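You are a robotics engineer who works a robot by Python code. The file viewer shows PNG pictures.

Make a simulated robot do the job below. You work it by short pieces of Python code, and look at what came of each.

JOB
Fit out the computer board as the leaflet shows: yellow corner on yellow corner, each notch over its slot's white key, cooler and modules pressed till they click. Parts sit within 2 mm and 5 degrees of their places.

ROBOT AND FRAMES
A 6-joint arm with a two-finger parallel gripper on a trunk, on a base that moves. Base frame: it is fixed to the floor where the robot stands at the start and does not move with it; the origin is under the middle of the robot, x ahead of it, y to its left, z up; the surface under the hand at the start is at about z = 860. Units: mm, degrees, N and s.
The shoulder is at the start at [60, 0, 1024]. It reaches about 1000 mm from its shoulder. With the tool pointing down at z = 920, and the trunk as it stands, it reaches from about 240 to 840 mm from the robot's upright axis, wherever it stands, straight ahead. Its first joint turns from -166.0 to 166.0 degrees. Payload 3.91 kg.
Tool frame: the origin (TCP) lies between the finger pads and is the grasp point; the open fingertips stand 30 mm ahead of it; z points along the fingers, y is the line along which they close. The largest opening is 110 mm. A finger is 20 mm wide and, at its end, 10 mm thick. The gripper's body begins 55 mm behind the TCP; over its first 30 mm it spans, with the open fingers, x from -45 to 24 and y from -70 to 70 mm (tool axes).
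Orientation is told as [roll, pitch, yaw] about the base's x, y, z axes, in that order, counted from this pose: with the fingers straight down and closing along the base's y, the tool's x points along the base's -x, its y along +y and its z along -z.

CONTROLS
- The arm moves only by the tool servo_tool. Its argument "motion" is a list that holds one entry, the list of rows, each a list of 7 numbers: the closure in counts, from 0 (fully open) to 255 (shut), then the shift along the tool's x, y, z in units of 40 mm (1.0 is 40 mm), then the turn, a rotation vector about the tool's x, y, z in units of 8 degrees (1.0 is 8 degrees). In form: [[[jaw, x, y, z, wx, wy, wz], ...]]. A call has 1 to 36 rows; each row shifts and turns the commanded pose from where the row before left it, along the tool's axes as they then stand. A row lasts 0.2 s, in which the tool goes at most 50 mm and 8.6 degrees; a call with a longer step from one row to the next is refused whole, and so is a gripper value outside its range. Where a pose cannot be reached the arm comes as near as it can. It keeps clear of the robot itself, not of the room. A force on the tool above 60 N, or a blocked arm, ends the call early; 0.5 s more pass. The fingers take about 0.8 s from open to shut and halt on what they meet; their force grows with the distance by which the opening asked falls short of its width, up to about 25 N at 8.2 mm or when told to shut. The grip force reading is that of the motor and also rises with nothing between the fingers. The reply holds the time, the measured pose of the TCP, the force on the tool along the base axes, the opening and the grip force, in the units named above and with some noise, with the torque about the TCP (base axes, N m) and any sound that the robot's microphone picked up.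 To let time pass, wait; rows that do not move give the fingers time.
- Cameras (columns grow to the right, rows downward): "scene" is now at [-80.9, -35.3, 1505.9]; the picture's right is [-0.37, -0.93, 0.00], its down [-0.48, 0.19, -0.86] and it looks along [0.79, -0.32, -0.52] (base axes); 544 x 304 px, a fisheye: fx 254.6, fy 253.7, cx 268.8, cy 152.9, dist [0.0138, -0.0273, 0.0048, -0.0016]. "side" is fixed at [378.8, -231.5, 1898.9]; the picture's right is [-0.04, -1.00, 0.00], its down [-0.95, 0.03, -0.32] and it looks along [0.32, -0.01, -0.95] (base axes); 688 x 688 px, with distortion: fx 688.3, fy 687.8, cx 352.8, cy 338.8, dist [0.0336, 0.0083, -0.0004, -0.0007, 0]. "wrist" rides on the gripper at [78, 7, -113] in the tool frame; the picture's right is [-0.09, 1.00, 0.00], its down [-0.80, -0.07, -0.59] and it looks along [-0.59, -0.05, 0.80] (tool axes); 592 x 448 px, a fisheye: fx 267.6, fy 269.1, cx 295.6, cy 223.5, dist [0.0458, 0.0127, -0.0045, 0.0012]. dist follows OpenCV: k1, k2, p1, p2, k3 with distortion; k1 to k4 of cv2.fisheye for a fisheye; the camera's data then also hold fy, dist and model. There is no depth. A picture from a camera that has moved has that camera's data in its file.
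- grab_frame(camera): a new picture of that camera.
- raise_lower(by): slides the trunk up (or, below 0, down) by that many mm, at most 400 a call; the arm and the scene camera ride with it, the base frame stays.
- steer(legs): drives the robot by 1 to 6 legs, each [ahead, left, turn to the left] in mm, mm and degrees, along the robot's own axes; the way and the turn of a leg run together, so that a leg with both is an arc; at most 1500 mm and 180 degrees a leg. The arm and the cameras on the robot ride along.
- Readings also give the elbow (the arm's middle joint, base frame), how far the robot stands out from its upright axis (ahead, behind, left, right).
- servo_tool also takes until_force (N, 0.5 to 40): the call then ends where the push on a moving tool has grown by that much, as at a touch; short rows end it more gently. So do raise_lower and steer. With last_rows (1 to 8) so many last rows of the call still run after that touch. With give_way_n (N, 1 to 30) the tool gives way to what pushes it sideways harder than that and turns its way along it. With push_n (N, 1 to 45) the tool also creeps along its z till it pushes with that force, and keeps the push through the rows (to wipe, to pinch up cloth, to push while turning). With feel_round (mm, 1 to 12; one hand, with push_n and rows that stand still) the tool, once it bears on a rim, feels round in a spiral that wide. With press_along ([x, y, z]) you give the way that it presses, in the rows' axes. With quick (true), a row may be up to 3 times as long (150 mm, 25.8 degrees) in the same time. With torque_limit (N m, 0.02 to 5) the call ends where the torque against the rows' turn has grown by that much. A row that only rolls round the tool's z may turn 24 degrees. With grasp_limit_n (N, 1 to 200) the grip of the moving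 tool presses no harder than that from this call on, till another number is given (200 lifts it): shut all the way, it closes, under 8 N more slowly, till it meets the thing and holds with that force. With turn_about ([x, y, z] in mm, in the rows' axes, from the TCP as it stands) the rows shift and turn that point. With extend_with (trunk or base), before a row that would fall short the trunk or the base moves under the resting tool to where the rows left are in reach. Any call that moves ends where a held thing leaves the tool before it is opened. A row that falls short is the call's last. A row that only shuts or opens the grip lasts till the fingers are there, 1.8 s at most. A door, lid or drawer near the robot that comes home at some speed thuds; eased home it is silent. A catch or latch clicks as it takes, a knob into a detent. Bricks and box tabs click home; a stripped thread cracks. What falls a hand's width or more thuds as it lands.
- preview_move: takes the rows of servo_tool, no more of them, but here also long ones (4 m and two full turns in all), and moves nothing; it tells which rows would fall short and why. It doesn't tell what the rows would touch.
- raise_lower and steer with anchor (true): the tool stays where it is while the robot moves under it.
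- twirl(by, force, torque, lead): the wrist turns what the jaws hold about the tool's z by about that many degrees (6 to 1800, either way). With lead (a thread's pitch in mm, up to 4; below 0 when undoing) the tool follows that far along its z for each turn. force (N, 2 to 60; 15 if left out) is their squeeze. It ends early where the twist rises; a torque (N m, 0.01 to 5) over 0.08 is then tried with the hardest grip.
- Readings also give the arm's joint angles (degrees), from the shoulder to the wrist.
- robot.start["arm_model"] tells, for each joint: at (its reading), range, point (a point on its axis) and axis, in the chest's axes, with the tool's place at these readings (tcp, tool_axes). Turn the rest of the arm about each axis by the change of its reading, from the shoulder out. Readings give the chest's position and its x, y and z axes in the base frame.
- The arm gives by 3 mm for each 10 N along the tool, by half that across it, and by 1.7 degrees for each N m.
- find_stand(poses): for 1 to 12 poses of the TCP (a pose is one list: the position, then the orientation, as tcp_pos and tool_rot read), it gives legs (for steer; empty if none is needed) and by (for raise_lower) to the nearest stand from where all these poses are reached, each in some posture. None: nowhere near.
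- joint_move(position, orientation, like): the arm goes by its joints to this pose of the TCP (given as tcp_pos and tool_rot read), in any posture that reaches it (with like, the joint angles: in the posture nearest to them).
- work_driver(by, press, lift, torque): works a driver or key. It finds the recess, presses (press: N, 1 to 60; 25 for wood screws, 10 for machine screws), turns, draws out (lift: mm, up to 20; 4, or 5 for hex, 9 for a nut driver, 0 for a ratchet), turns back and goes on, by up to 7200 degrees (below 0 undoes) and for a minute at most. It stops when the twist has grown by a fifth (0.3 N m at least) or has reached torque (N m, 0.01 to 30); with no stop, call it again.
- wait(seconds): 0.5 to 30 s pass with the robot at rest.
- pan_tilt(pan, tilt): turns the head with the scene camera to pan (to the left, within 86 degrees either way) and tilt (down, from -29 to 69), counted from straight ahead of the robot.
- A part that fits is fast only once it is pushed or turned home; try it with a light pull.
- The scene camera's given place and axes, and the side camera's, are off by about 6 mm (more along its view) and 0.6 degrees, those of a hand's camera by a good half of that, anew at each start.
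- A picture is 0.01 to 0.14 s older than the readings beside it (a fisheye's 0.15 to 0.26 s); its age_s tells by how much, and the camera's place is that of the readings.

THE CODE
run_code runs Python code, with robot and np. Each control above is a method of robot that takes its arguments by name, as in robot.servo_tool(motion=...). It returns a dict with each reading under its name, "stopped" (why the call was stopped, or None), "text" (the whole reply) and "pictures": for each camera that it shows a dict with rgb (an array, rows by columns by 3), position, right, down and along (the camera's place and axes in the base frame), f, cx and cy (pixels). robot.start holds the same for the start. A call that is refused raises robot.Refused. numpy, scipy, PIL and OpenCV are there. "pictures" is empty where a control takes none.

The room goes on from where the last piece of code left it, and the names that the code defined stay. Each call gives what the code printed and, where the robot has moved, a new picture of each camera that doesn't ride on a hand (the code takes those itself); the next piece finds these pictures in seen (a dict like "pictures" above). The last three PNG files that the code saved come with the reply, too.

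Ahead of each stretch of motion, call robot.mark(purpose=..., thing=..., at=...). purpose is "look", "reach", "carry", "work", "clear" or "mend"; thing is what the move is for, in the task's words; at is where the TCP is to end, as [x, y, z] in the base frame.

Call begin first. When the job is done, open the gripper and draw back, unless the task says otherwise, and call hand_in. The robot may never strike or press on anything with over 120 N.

Request:
begin()

```text
The code runs in /workdir/runs/start0.
time: 0.0
tcp_pos: [498.1, 32.8, 1205.8]
tool_rot: [0.0, 0.0, 0.1]
force: [0.9, 0.9, 0.1]
ft_torque: [0.02, 0.0, 0.02]
finger_gap: 110.0
finger_force: 0.1
joint angles: [-12.8, 16.1, 0.0, 72.2, 0.0, 91.7, 12.8]
elbow: [131.4, 15.0, 1450.4]
trunk travel left (down, up): [-439.0, 101.0]
robot x, y, heading: [0.8, -1.2, -0.4]
stands out: [542.0, 280.0, 280.0, 280.0]
chest position: [0.2, -1.2, 1024.2]
chest axes: [[1.0, 0.0, -0.0007], [0.0, 1.0, -0.0002], [0.0007, 0.0002, 1.0]]
head pan, tilt: [-22.0, 31.2]
at 0 s; pictures: scene, side
```

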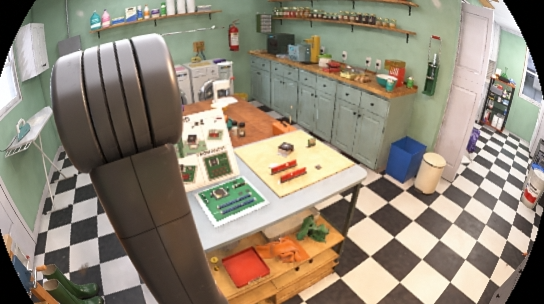

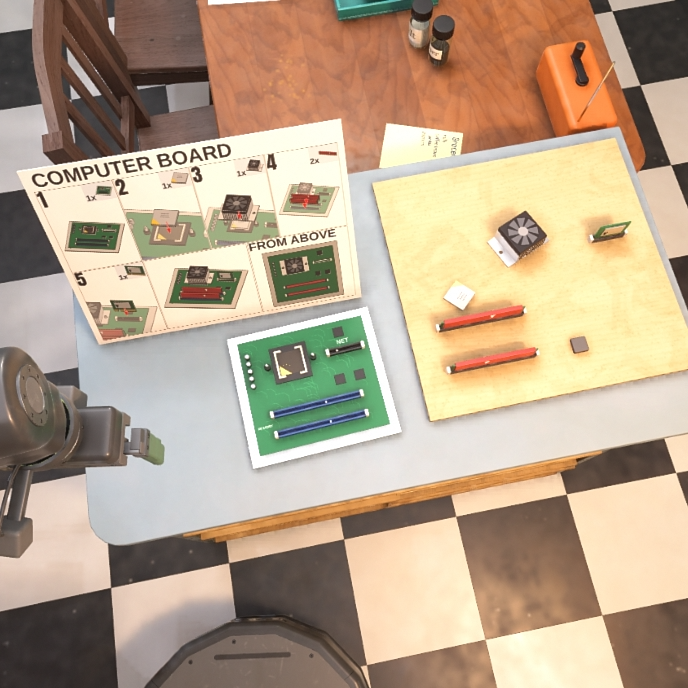

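```python
import cv2, json
from PIL import Image
print(robot.start.keys())
for k,v in robot.start.items():
    if k not in('pictures',): print(k, v)
for c,p in robot.start['pictures'].items():
    print(c,{k:v for k,v in p.items() if k!='rgb'})
def crop(p,box,s,name):
    im=Image.fromarray(p if isinstance(p,np.ndarray) else p['rgb']).crop(box)
    im=im.resize((int(im.width*s),int(im.height*s)),Image.LANCZOS); im.save(name)
S=robot.start['pictures']['side']
crop(S,(10,110,370,350),4,'a.png')
crop(S,(215,295,415,480),6,'b.png')
crop(S,(420,190,660,390),5,'c.png')
```

```text
dict_keys(['stopped', 'text', 'time', 'tcp_pos', 'tool_rot', 'force', 'ft_torque', 'finger_gap', 'finger_force', 'joint angles', 'elbow', 'trunk travel left (down, up)', 'robot x, y, heading', 'stands out', 'chest position', 'chest axes', 'head pan, tilt', 'pictures', 'arm_model'])
stopped None
text time: 0.0
tcp_pos: [498.1, 32.8, 1205.8]
tool_rot: [0.0, 0.0, 0.1]
force: [0.9, 0.9, 0.1]
ft_torque: [0.02, 0.0, 0.02]
finger_gap: 110.0
finger_force: 0.1
joint angles: [-12.8, 16.1, 0.0, 72.2, 0.0, 91.7, 12.8]
elbow: [131.4, 15.0, 1450.4]
trunk travel left (down, up): [-439.0, 101.0]
robot x, y, heading: [0.8, -1.2, -0.4]
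stands out: [542.0, 280.0, 280.0, 280.0]
chest position: [0.2, -1.2, 1024.2]
chest axes: [[1.0, 0.0, -0.0007], [0.0, 1.0, -0.0002], [0.0007, 0.0002, 1.0]]
head pan, tilt: [-22.0, 31.2]
time 0.0
tcp_pos [498.1, 32.8, 1205.8]
tool_rot [0.0, 0.0, 0.1]
force [0.9, 0.9, 0.1]
ft_torque [0.02, 0.0, 0.02]
finger_gap 110.0
finger_force 0.1
joint angles [-12.8, 16.1, 0.0, 72.2, 0.0, 91.7, 12.8]
elbow [131.4, 15.0, 1450.4]
trunk travel left (down, up) [-439.0, 101.0]
robot x, y, heading [0.8, -1.2, -0.4]
stands out [542.0, 280.0, 280.0, 280.0]
chest position [0.2, -1.2, 1024.2]
chest axes [[1.0, 0.0, -0.0007], [0.0, 1.0, -0.0002], [0.0007, 0.0002, 1.0]]
head pan, tilt [-22.0, 31.2]
arm_model {'at': [-12.77, 16.07, 0.0, 72.23, 0.0, 91.69, 12.77], 'range': [[-164.0, 164.0], [-84.0, 118.0], [0.0, 0.0], [2.0, 152.0], [-164.0, 164.0], [-115.0, 115.0], [-172.0, 172.0]], 'point': [[59.4, -0.1, -179.8], [59.3, -0.2, 0.2], [94.1, 7.7, 124.1], [128.3, 15.5, 427.2], [242.1, 41.2, 380.8], [495.1, 31.8, 388.2], [495.1, 31.8, 318.2]], 'axis': [[0.0007, 0.0002, -1.0], [-0.221, 0.9753, 0.0], [0.0, 0.0, 0.0], [-0.221, 0.9753, 0.0], [0.9748, 0.2209, 0.0303], [-0.221, 0.9753, 0.0], [0.0008, 0.0001, -1.0]], 'slides': [False, False, False, False, False, False, False], 'tcp': [495.2, 31.8, 183.2], 'tool_axes': [[-1.0, 0.0, -0.0008], [0.0, 1.0, 0.0001], [0.0008, 0.0001, -1.0]]}
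scene {'position': array([ -80.9,  -35.3, 1505.9]), 'right': array([-3.743e-01, -9.273e-01,  4.000e-04]), 'down': array([-0.4804,  0.1936, -0.8554]), 'along': array([ 0.7931, -0.3204, -0.5179]), 'f': 254.6, 'cx': 268.8, 'cy': 152.9, 'fy': 253.7, 'dist': array([ 0.0138, -0.0273,  0.0048, -0.0016]), 'model': 'fisheye', 'age_s': 0.199}
wrist {'position': array([ 418.6,   39.2, 1320.2]), 'right': array([ 8.760e-02,  9.961e-01, -6.000e-04]), 'down': array([ 0.8015, -0.0702,  0.5938]), 'along': array([ 0.5915, -0.0526, -0.8045]), 'f': 267.6, 'cx': 295.6, 'cy': 223.5, 'fy': 269.1, 'dist': array([ 0.0458,  0.0127, -0.0045,  0.0012]), 'model': 'fisheye', 'age_s': 0.172}
side {'position': array([ 378.8, -231.5, 1898.9]), 'right': array([-0.0366, -0.9993,  0.    ]), 'down': array([-0.9481,  0.0347, -0.3162]), 'along': array([ 0.316 , -0.0116, -0.9487]), 'f': 688.3, 'cx': 352.8, 'cy': 338.8, 'fy': 687.8, 'dist': array([ 0.0336,  0.0083, -0.0004, -0.0007,  0.    ]), 'model': 'radial', 'age_s': 0.06}
at 0 s; pictures: a.png, b.png, c.png
```

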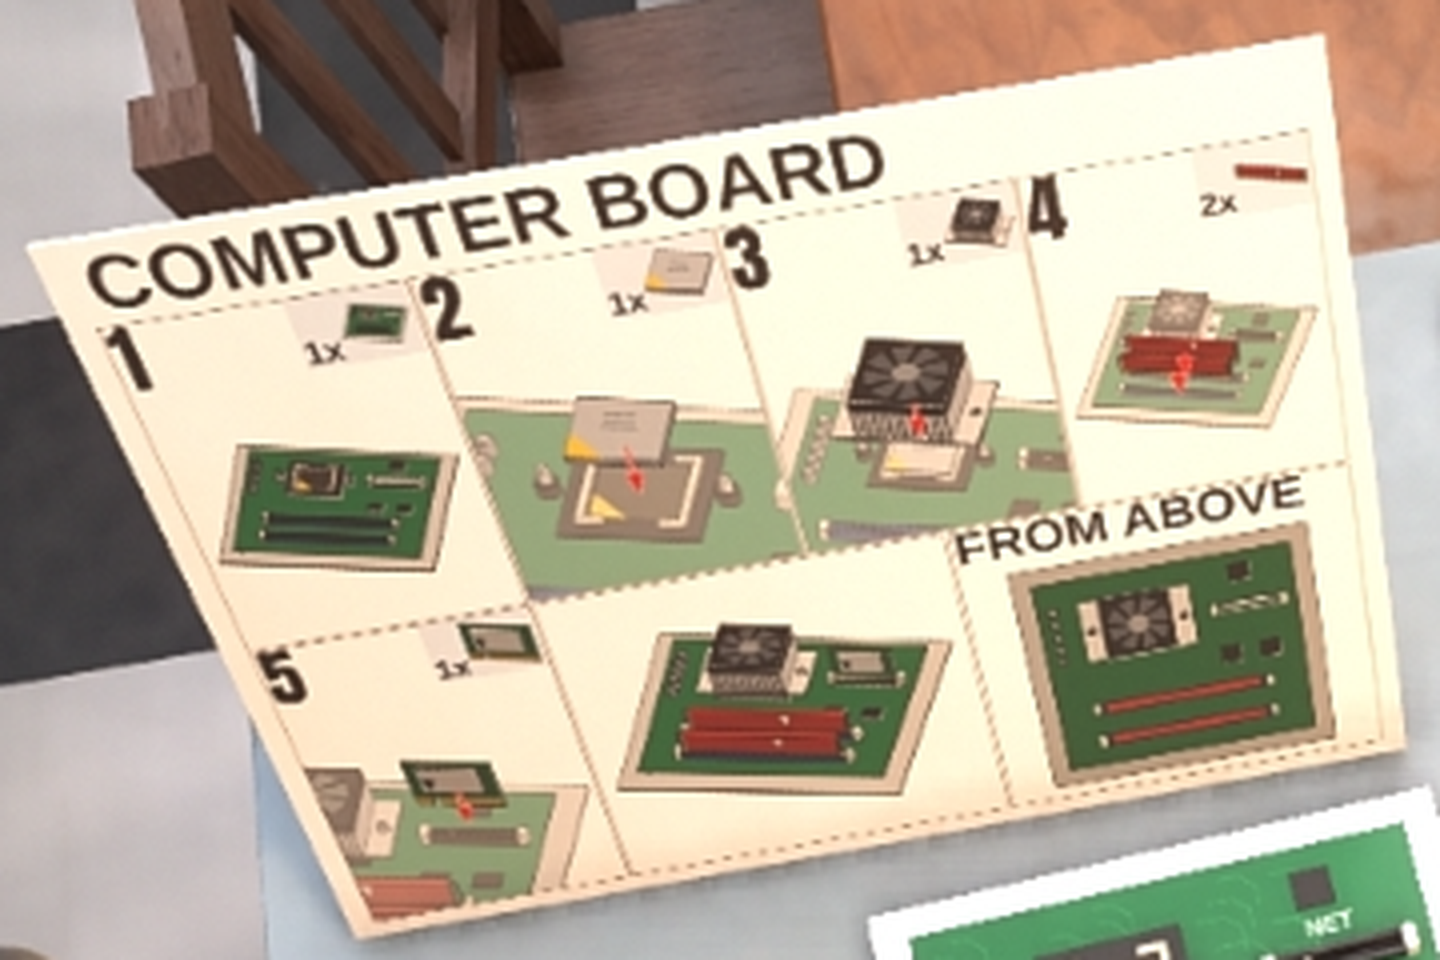

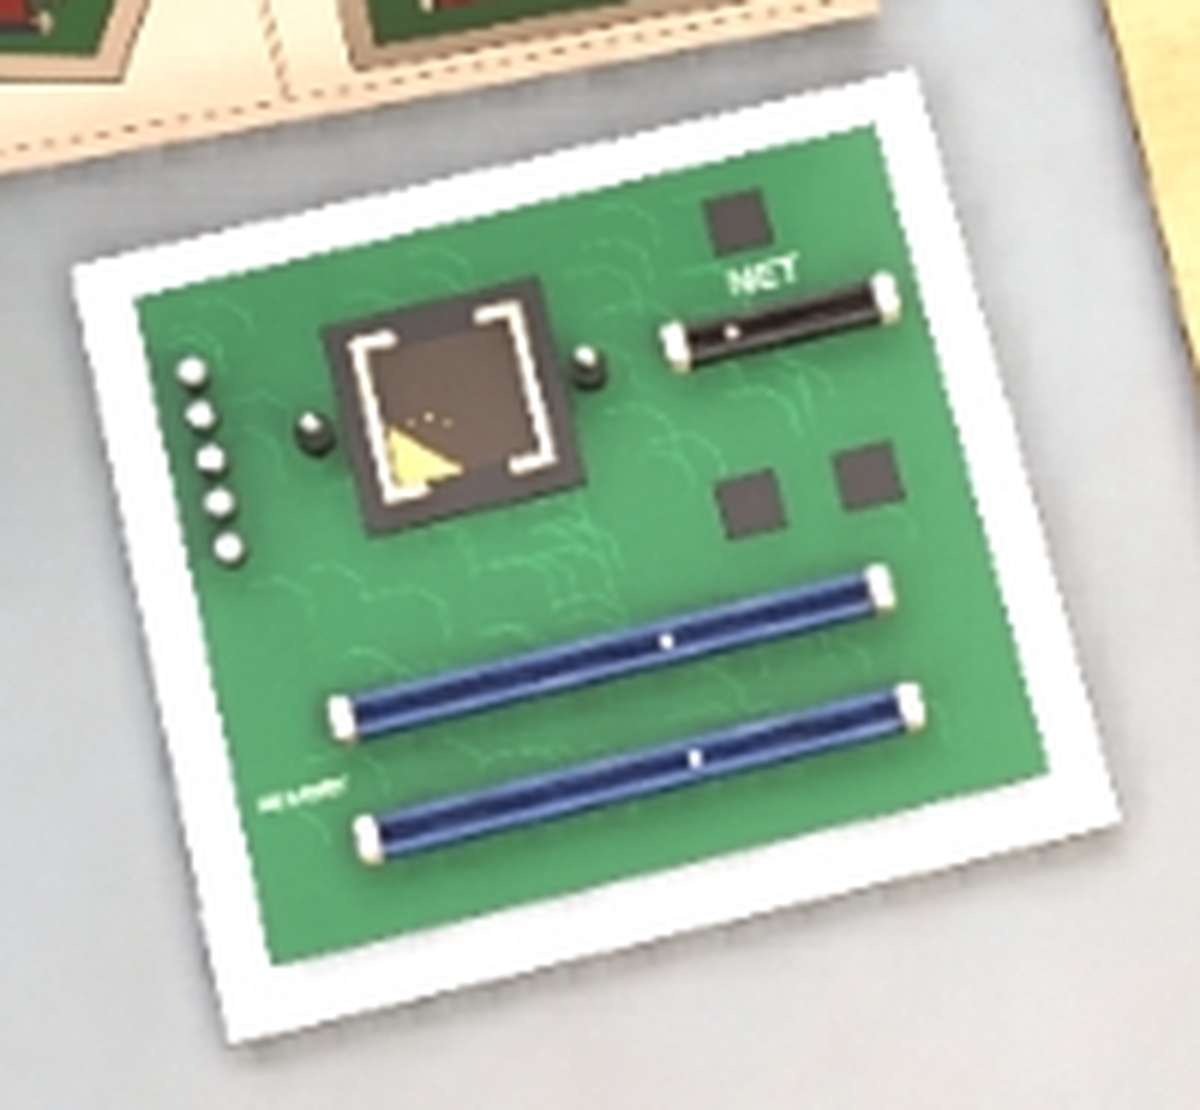

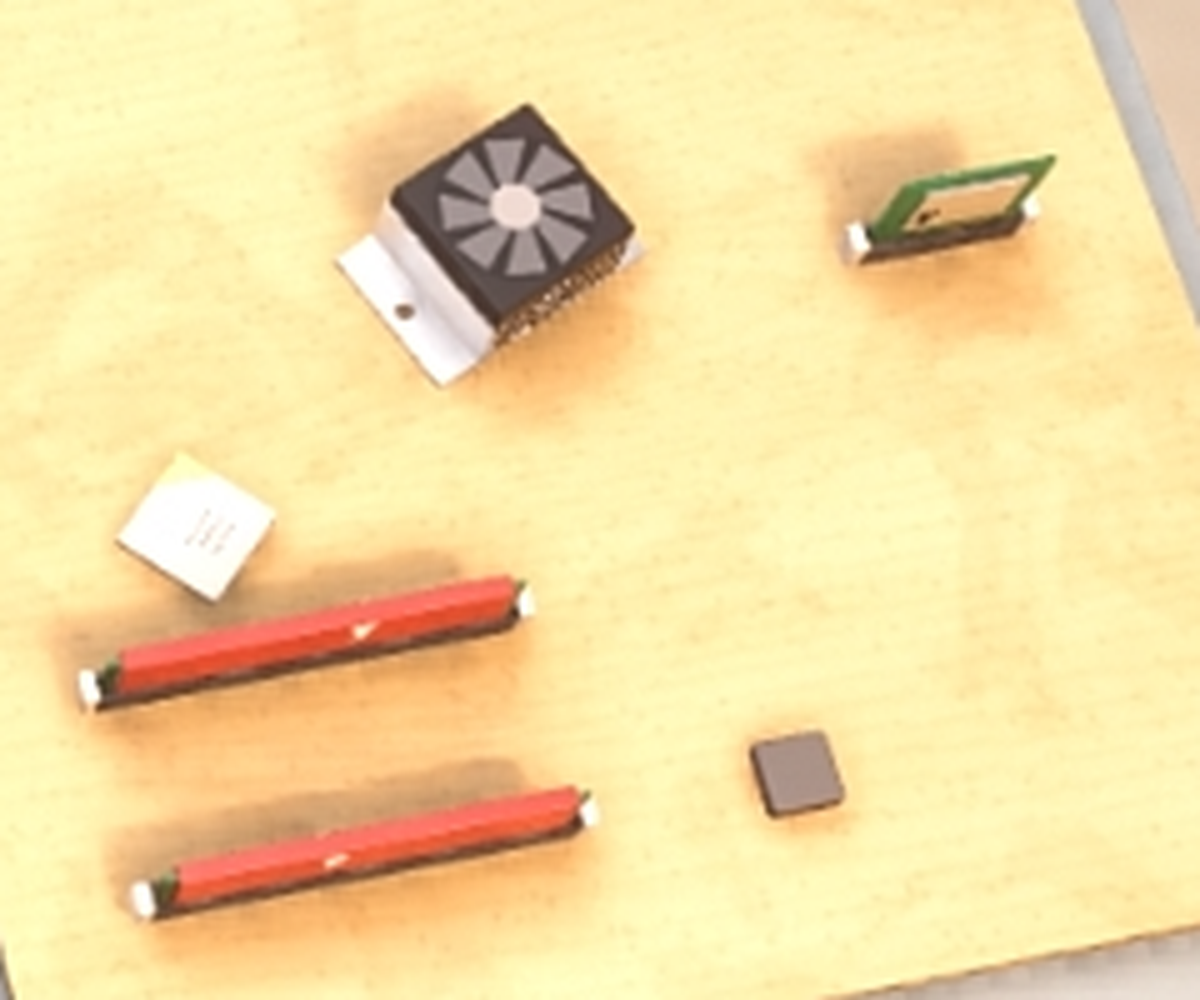

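```python
from scipy.spatial.transform import Rotation as Rot
from scipy.optimize import least_squares
np.set_printoptions(precision=2,suppress=True,linewidth=160)
def K(p): return np.array([[p['f'],0,p['cx']],[0,p.get('fy',p['f']),p['cy']],[0,0,1.]])
def CR(p):
    R=np.array([p['right'],p['down'],p['along']],float).T
    u,s,vt=np.linalg.svd(R); return u@vt
def undist(p,uv):
    uv=np.array(uv,float).reshape(-1,1,2)
    if p.get('model')=='fisheye': n=cv2.fisheye.undistortPoints(uv,K(p),np.array(p['dist'],float))
    else: n=cv2.undistortPoints(uv,K(p),np.array(p['dist'],float))
    n=n.reshape(-1,2); return np.c_[n,np.ones(len(n))]
def rays(p,uv):
    d=undist(p,uv)@CR(p).T
    return d/np.linalg.norm(d,axis=1,keepdims=True)
def onz(p,uv,z):
    d=rays(p,uv); o=np.array(p['position'],float)
    return o+d*((z-o[2])/d[:,2:3])
def proj(p,X):
    X=np.array(X,float).reshape(-1,3); c=(X-p['position'])@CR(p)
    k=p['dist']
    if p.get('model')=='fisheye':
        r=np.hypot(c[:,0],c[:,1]); th=np.arctan2(r,c[:,2])
        td=th*(1+k[0]*th**2+k[1]*th**4+k[2]*th**6+k[3]*th**8)
        s=td/np.maximum(r,1e-9); x=c[:,0]*s;y=c[:,1]*s
    else:
        a=c[:,0]/c[:,2];b=c[:,1]/c[:,2];r2=a*a+b*b
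        g=1+k[0]*r2+k[1]*r2**2+k[4]*r2**3
        x=a*g+2*k[2]*a*b+k[3]*(r2+2*a*a); y=b*g+k[2]*(r2+2*b*b)+2*k[3]*a*b
    return np.c_[p['f']*x+p['cx'],p.get('fy',p['f'])*y+p['cy']]
def grab(cam,n=1):
    ps=[robot.grab_frame(camera=cam) for i in range(n)]
    p=dict(ps[-1]['pictures'][cam])
    p['rgb']=np.mean([q['pictures'][cam]['rgb'].astype(np.float32) for q in ps],0).round().astype(np.uint8)
    for k in('position','right','down','along'): p[k]=np.mean([q['pictures'][cam][k] for q in ps],0)
    p['all']=[{k:v for k,v in q.items() if k not in('pictures','text')} for q in ps]
    return p
r=robot.grab_frame(camera='wrist'); print(r['text']); print(r.keys())
W0=grab('wrist',6); S0=grab('side',6); C0=grab('scene',6)
for a in W0['all']: print(a)
crop(W0,(0,0,592,448),2.2,'a.png')
crop(C0,(170,100,370,240),6,'b.png')
```

```text
taken
dict_keys(['stopped', 'text', 'taken', 'pictures'])
{'stopped': None, 'taken': ''}
{'stopped': None, 'taken': ''}
{'stopped': None, 'taken': ''}
{'stopped': None, 'taken': ''}
{'stopped': None, 'taken': ''}
{'stopped': None, 'taken': ''}
at 0 s; pictures: a.png, b.png
```

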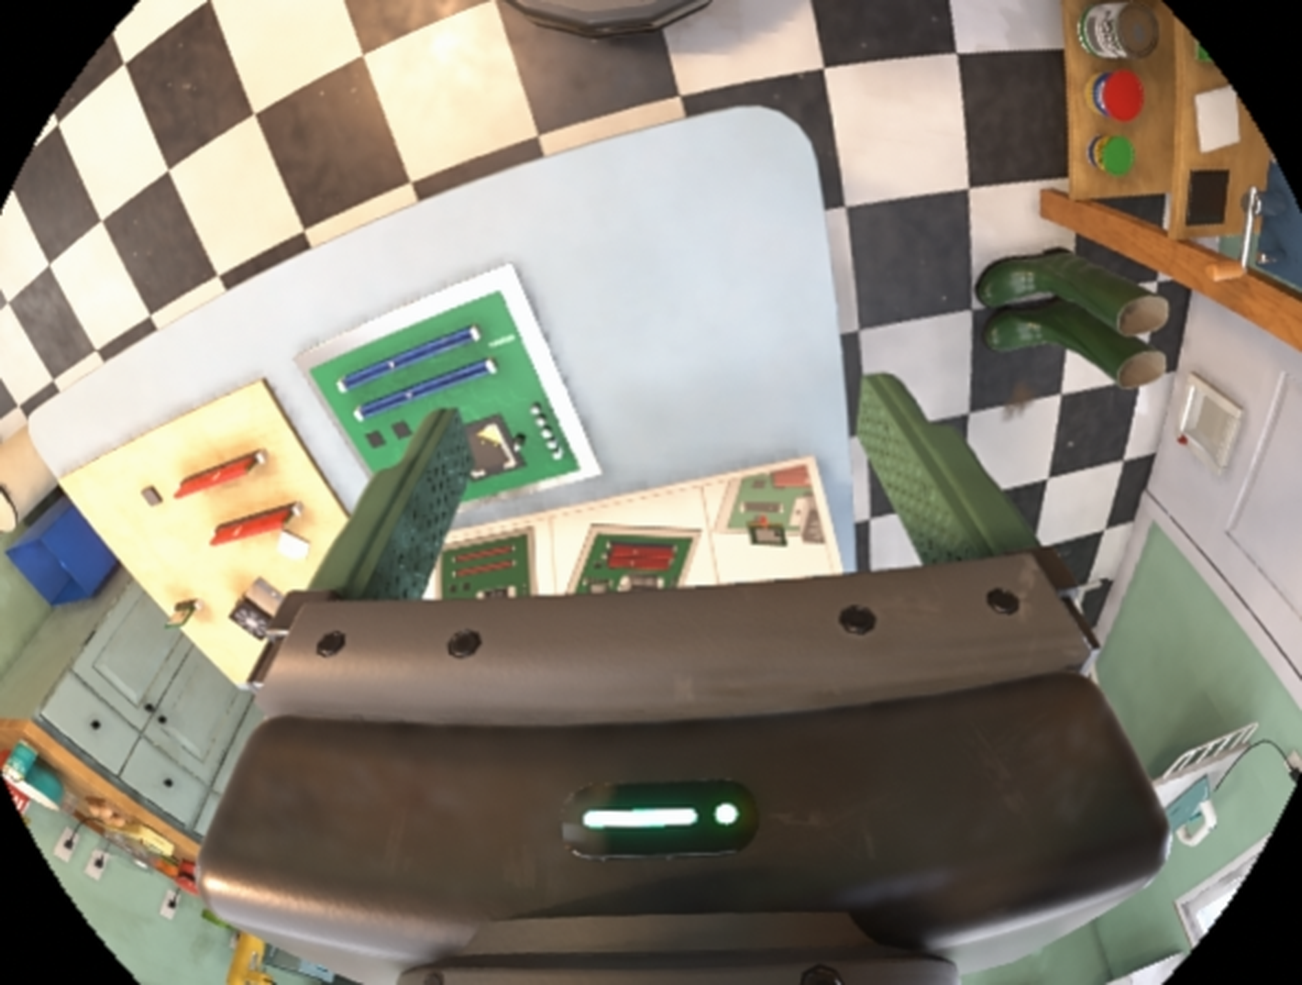

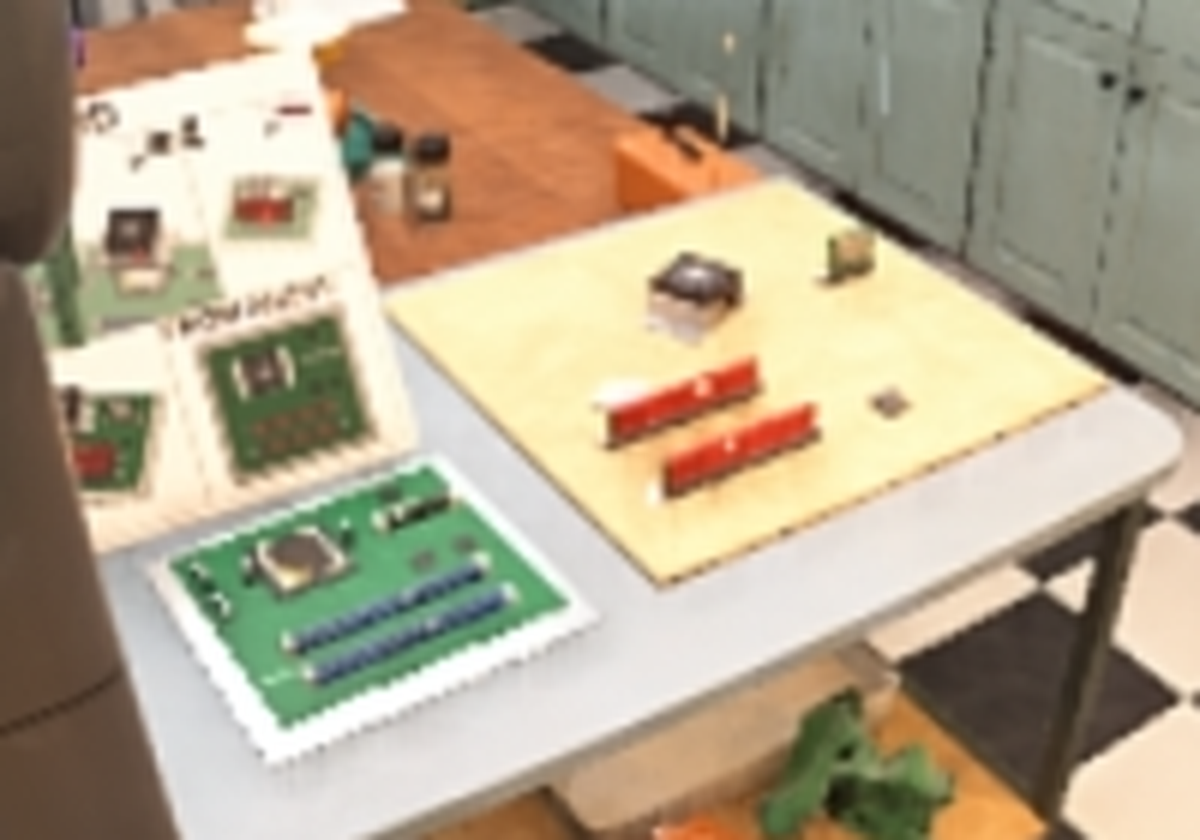

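```python
def ortho(p,c,z,half,res,ang=0,grid=10,name=None,hw=None,lab=True):
    # top view: image up = direction ang (deg, from +x), right = that turned by -90
    hw=hw or half
    n=int(2*half/res); m=int(2*hw/res); a=np.radians(ang)
    ex=np.array([np.cos(a),np.sin(a),0]); ey=np.array([-np.sin(a),np.cos(a),0])
    v=(half-(np.arange(n)+.5)*res); u=(hw-(np.arange(m)+.5)*res)
    X=np.array([c[0],c[1],z])+v[:,None,None]*ex+u[None,:,None]*ey
    uv=proj(p,X.reshape(-1,3)).reshape(n,m,2).astype(np.float32)
    im=cv2.remap(p['rgb'],uv[...,0],uv[...,1],cv2.INTER_CUBIC)
    if grid:
        ov=im.copy()
        for g in np.arange(-(half//grid)*grid,half+1e-6,grid):
            k=int(round((half-g)/res-.5)); cv2.line(ov,(0,k),(m,k),(0,255,255) if g else (255,0,255),1)
        for g in np.arange(-(hw//grid)*grid,hw+1e-6,grid):
            k=int(round((hw-g)/res-.5)); cv2.line(ov,(k,0),(k,n),(0,255,255) if g else (255,0,255),1)
        im=cv2.addWeighted(im,.7,ov,.3,0)
        if lab:
            for g in np.arange(-(half//grid)*grid,half+1e-6,grid):
                k=int((half-g)/res); cv2.putText(im,'%g'%g,(2,k-2),0,.4,(0,0,255),1)
            for g in np.arange(-(hw//grid)*grid,hw+1e-6,grid):
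                k=int((hw-g)/res); cv2.putText(im,'%g'%g,(k+2,12),0,.4,(0,0,255),1)
    if name: Image.fromarray(im).save(name)
    return im
def tri(obs):
    A=np.zeros((3,3));b=np.zeros(3)
    for p,uv in obs:
        d=rays(p,uv)[0]; M=np.eye(3)-np.outer(d,d); A+=M;b+=M@p['position']
    X=np.linalg.solve(A,b)
    return X,[ (proj(p,X)[0]-uv).round(1) for p,uv in obs]
def U(box,s,x,y): return np.array([box[0]+(x+.5)/s-.5,box[1]+(y+.5)/s-.5])
# board corners (white)
for n,(s,w,c) in {'nl':((228,1045),(512,263),(270,763)),'nr':((1122,820),(296,356),(600,618)),'fl':((72,268),(601,473),(148,567))}.items():
    o=[(S0,U((215,295),6,*s)),(W0,U((0,0),2.2,*w)),(C0,U((170,100),6,*c))]
    print(n,tri(o),tri(o[:2]), onz(S0,o[0][1],865))
ortho(S0,(630,-160),868,130,.25,0,20,'a.png')
ortho(S0,(780,-510),868,200,.35,0,20,'b.png')
crop(S0,(435,272,485,322),16,'c.png')
```

```text
nl (array([526.09, -83.29, 856.67]), [array([-2.3,  0.1]), array([-0.7,  1. ]), array([0.7, 0.4])]) (array([527.65, -84.94, 843.94]), [array([0. , 0.2]), array([0. , 0.1])]) [[524.93 -87.81 865.  ]]
nr (array([ 575.8 , -308.84,  855.23]), [array([-3. , -0.6]), array([-0.1,  0.6]), array([1.2, 0.2])]) (array([ 576.65, -313.85,  847.46]), [array([-0.1, -0.3]), array([-0.1, -0.2])]) [[ 572.84 -312.58  865.  ]]
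fl (array([736.31, -40.31, 849.78]), [array([-1. , -0.8]), array([-1.2, -0.2]), array([-0.2,  0.2])]) (array([737.87, -39.75, 845.84]), [array([-0.9, -0.9]), array([-0.7, -0.7])]) [[729.7  -44.74 865.  ]]
at 0 s; pictures: a.png, b.png, c.png
```

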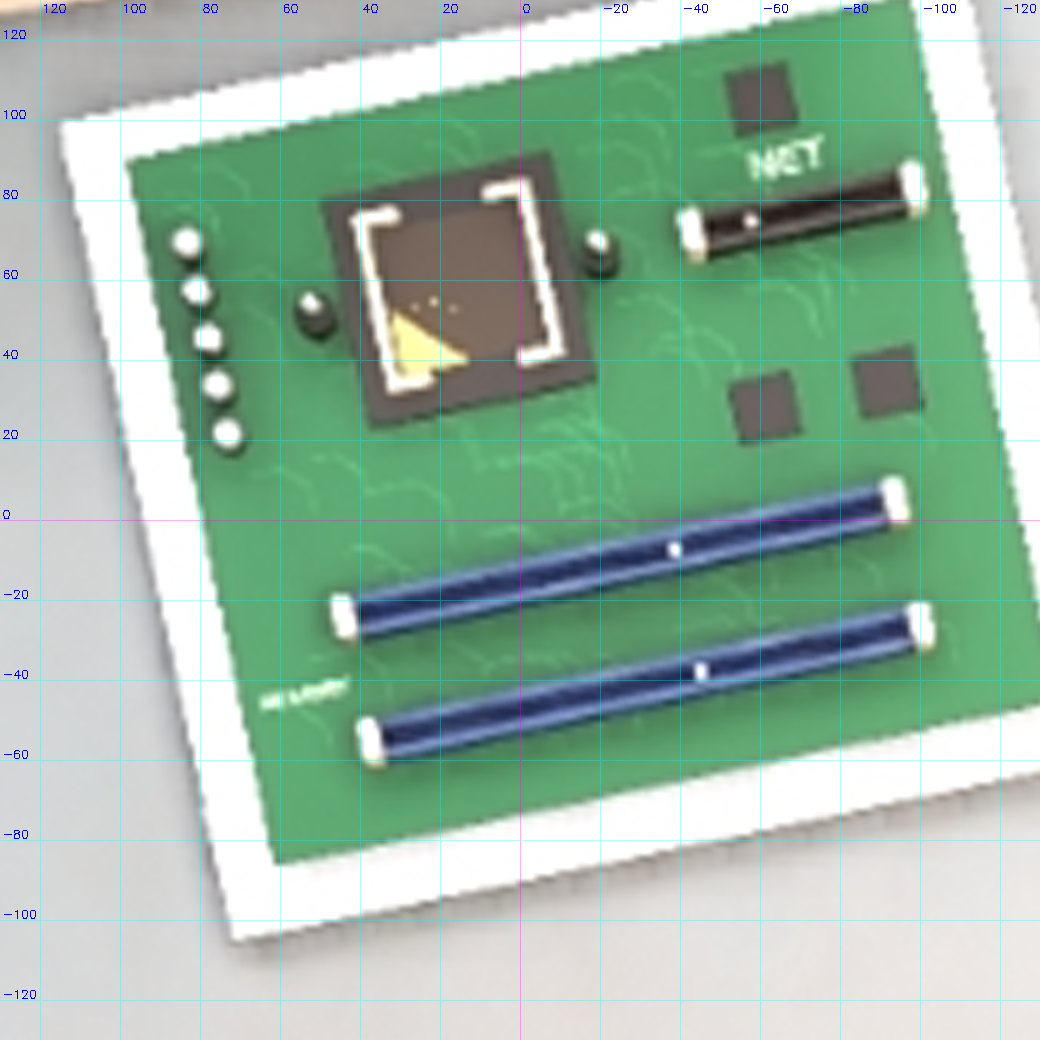

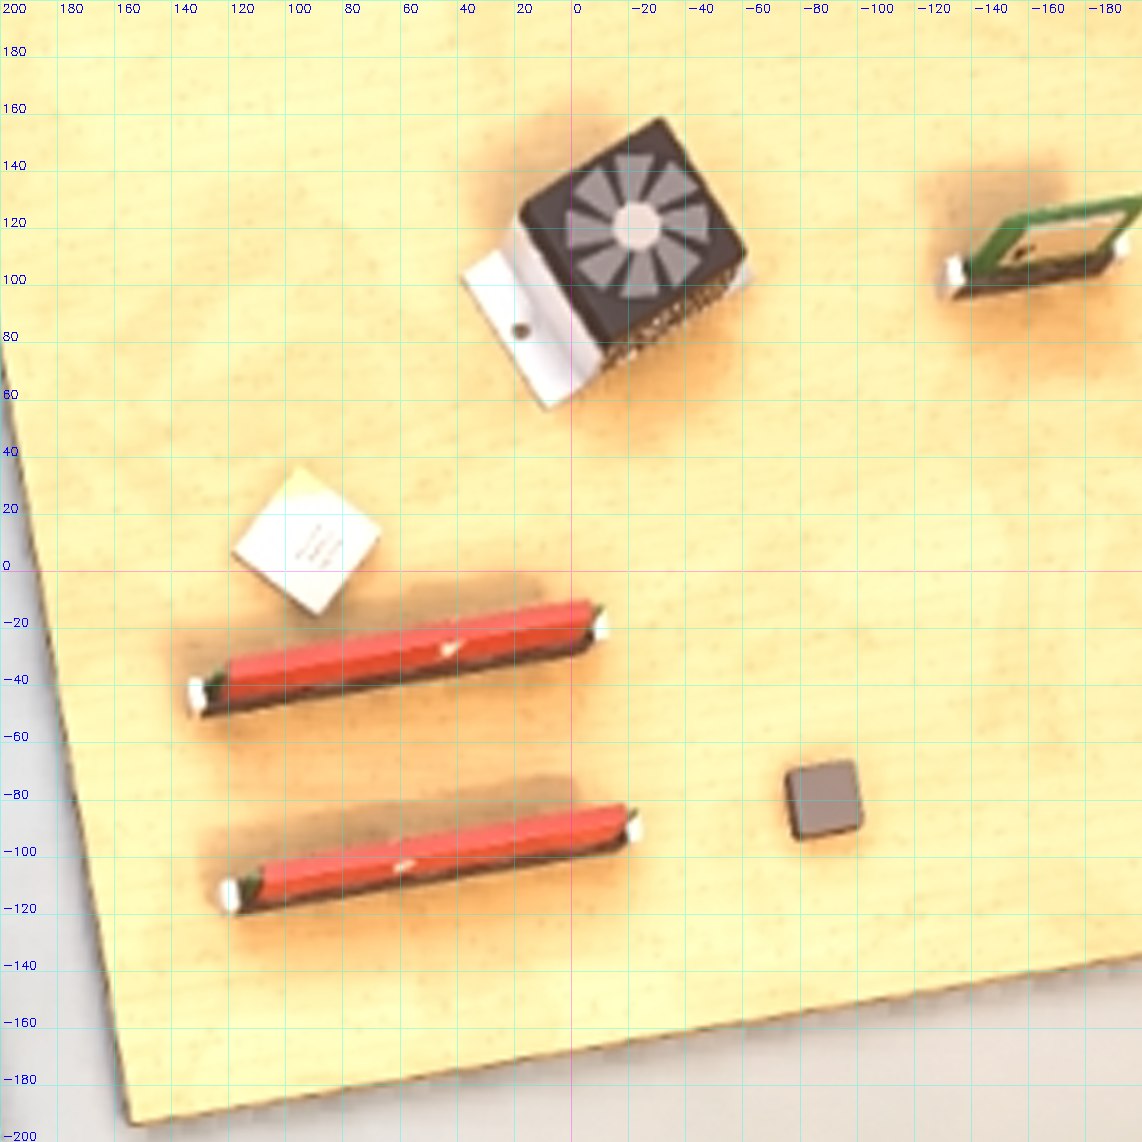

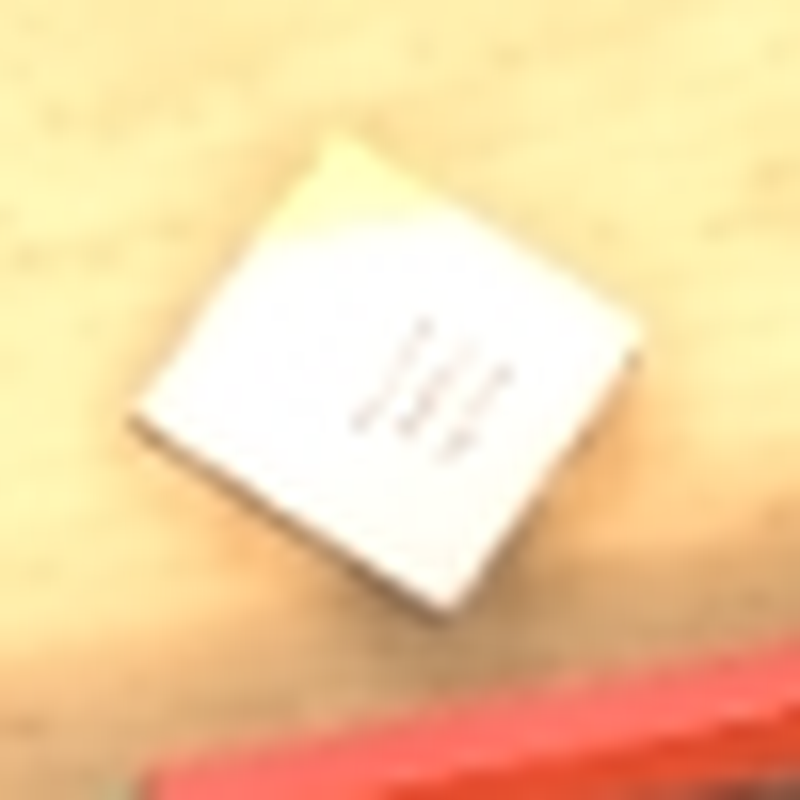

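```python
print('table edge',onz(S0,[(130,543),(400,490),(687,433)],858))
print('leaf TR',tri([(S0,(341,118)),(C0,U((170,100),6,303,50))]))
print('leaf bottom',onz(S0,[(99,344),(361,297)],858))
for z in (0,150,300,450): print(z,onz(S0,[(190,540),(600,456),(215,543),(575,468)],z))
for i in range(4):
    p=robot.grab_frame(camera='wrist')['pictures']['wrist']; print(p['position'],p['right']*100,p['along']*100,p['age_s'], np.abs(p['rgb'].astype(float)-W0['rgb']).mean())
poses=[[790,-417,895,0,0,-38],[688,-144,900,0,0,102],[885,-520,920,0,0,-56],[888,-668,915,0,0,-80],[888,-668,990,0,0,-80],[590,-190,910,0,0,102],[590,-190,910,0,0,-78],[680,-460,910,0,0,100]]
print(robot.find_stand(poses=poses)['text'])
crop(C0,(190,150,400,304),6,'a.png')
crop(S0,(0,400,688,688),2,'b.png')
```

```text
table edge [[ 426.89   87.96  858.  ]
 [ 486.52 -305.55  858.  ]
 [ 556.68 -744.08  858.  ]]
leaf TR (array([ 958.85, -231.1 , 1108.57]), [array([-4.3, -1.2]), array([1.3, 0.1])])
leaf bottom [[ 731.45  157.21  858.  ]
 [ 796.69 -260.17  858.  ]]
0 [[ 467.44  194.75    0.  ]
 [ 647.95 -919.18    0.  ]
 [ 457.16  128.85    0.  ]
 [ 617.75 -846.55    0.  ]]
150 [[ 460.44  161.08  150.  ]
 [ 626.69 -864.85  150.  ]
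 [ 450.97  100.38  150.  ]
 [ 598.88 -797.97  150.  ]]
300 [[ 453.43  127.41  300.  ]
 [ 605.43 -810.53  300.  ]
 [ 444.78   71.92  300.  ]
 [ 580.   -749.38  300.  ]]
450 [[ 446.43   93.74  450.  ]
 [ 584.17 -756.21  450.  ]
 [ 438.59   43.45  450.  ]
 [ 561.12 -700.8   450.  ]]
[ 418.6   39.2 1320.2] [ 8.76 99.61 -0.06] [ 59.15  -5.26 -80.45] 0.172 3.4720353724259976
[ 418.6   39.2 1320.2] [ 8.76 99.61 -0.06] [ 59.15  -5.26 -80.45] 0.172 8.059704794079794
[ 418.6   39.2 1320.2] [ 8.76 99.61 -0.06] [ 59.15  -5.26 -80.45] 0.172 9.836614935247749
[ 418.6   39.2 1320.2] [ 8.76 99.61 -0.06] [ 59.15  -5.26 -80.45] 0.172 2.5816416304697554
legs: [[225.0, -525.0, 0.0]]
by: 0.0
at 0 s; pictures: scene, side, a.png, b.png
```

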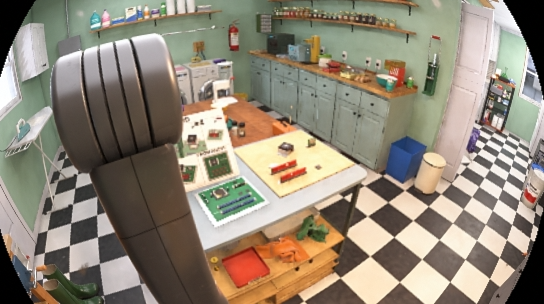

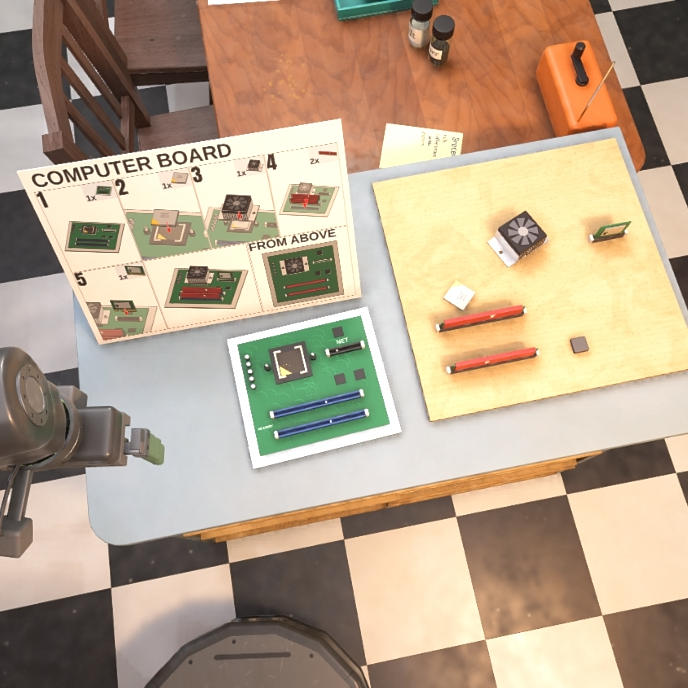

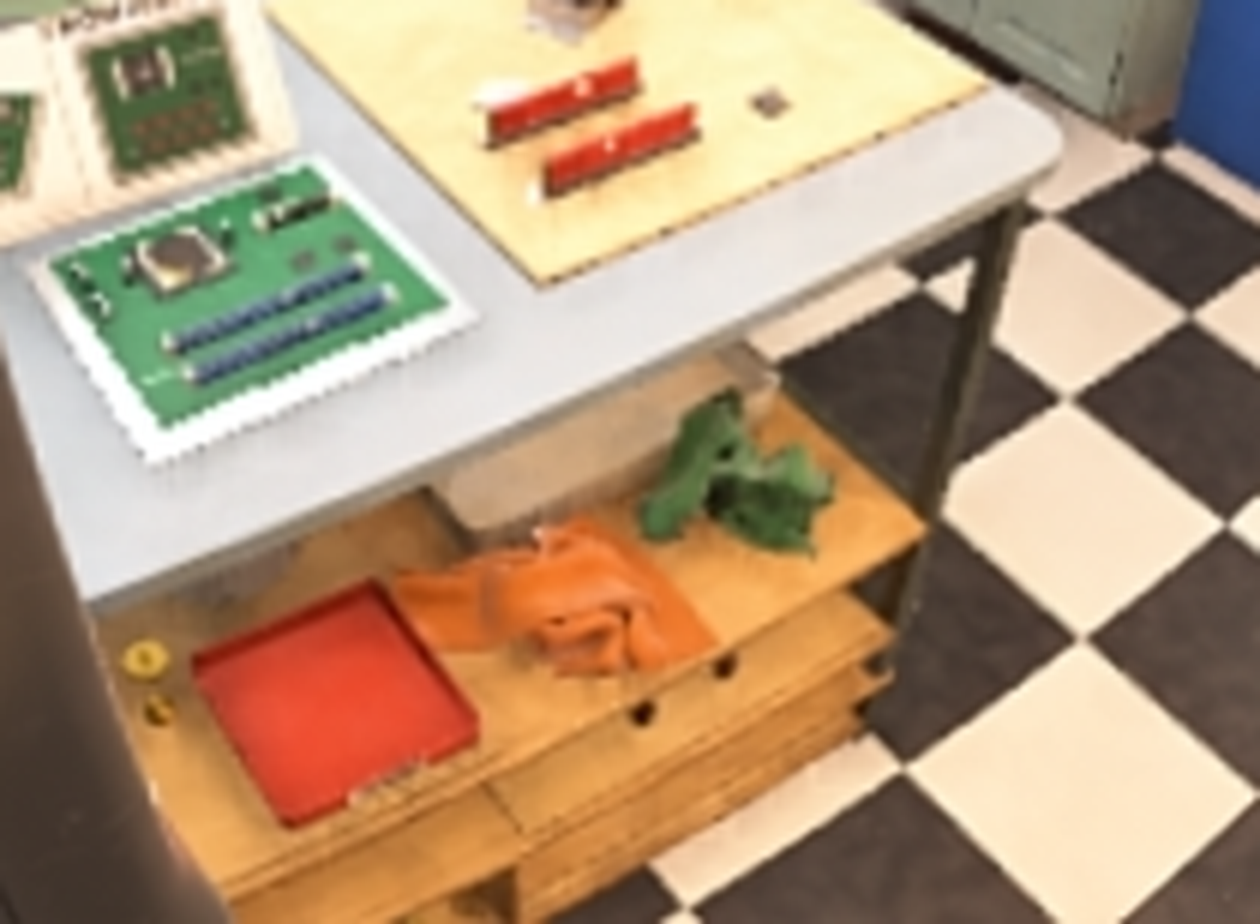

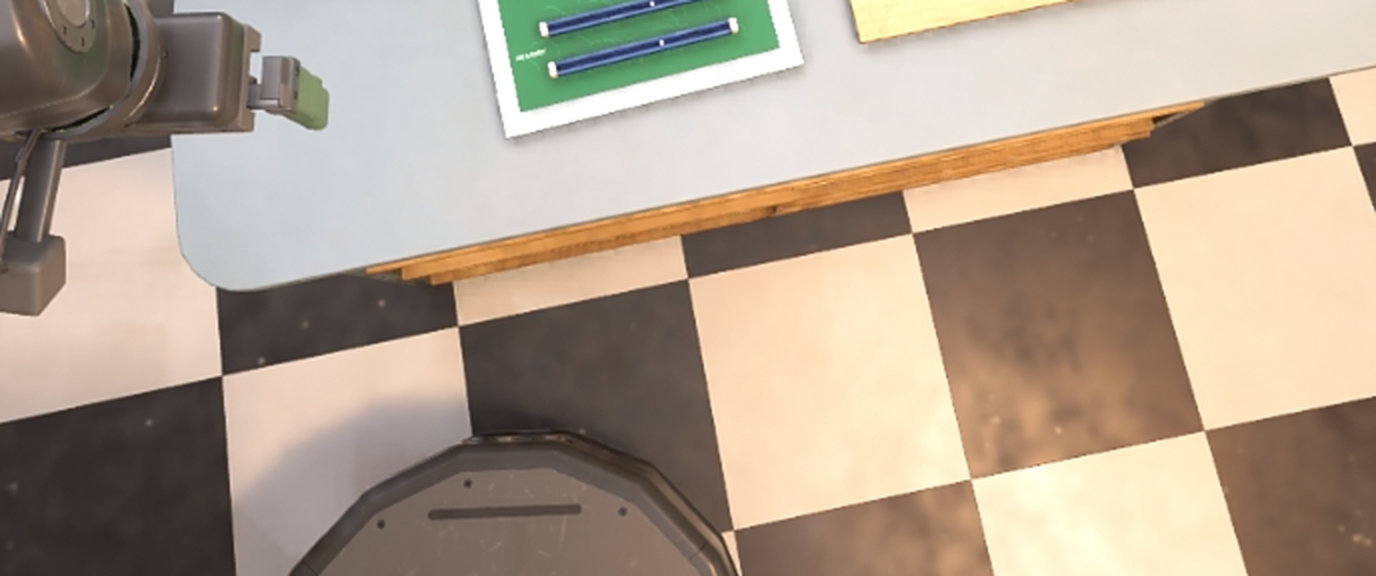

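```python
robot.mark(purpose='reach',thing='processor',at=[698,-417,1206])
r=robot.steer(legs=[[200,-450,0]]); print(r['text']); last=r
W1=grab('wrist',8); print({k:v for k,v in W1.items() if k not in('rgb','all')})
crop(W1,(0,0,592,448),2.2,'a.png')
```

```text
time: 3.0
tcp_pos: [694.9, -411.4, 1206.0]
tool_rot: [0.0, 0.1, 0.1]
force: [-0.6, -0.3, -1.1]
ft_torque: [0.02, 0.0, 0.0]
finger_gap: 110.0
finger_force: 0.1
joint angles: [-12.8, 16.1, 0.0, 72.2, 0.0, 91.7, 12.8]
elbow: [326.5, -427.6, 1450.2]
trunk travel left (down, up): [-439.0, 101.0]
robot x, y, heading: [197.6, -445.6, -0.2]
stands out: [542.0, 280.0, 280.0, 280.0]
chest position: [198.2, -443.7, 1023.6]
chest axes: [[1.0, 0.0001, -0.0005], [-0.0001, 1.0, -0.0005], [0.0005, 0.0005, 1.0]]
head pan, tilt: [-22.0, 31.2]
{'position': array([ 615.3, -403.3, 1319.2]), 'right': array([ 0.09,  1.  , -0.  ]), 'down': array([ 0.8 , -0.07,  0.59]), 'along': array([ 0.59, -0.05, -0.8 ]), 'f': 267.6, 'cx': 295.6, 'cy': 223.5, 'fy': 269.1, 'dist': array([ 0.05,  0.01, -0.  ,  0.  ]), 'model': 'fisheye', 'age_s': 0.194}
at 3 s; pictures: scene, side, a.png
```

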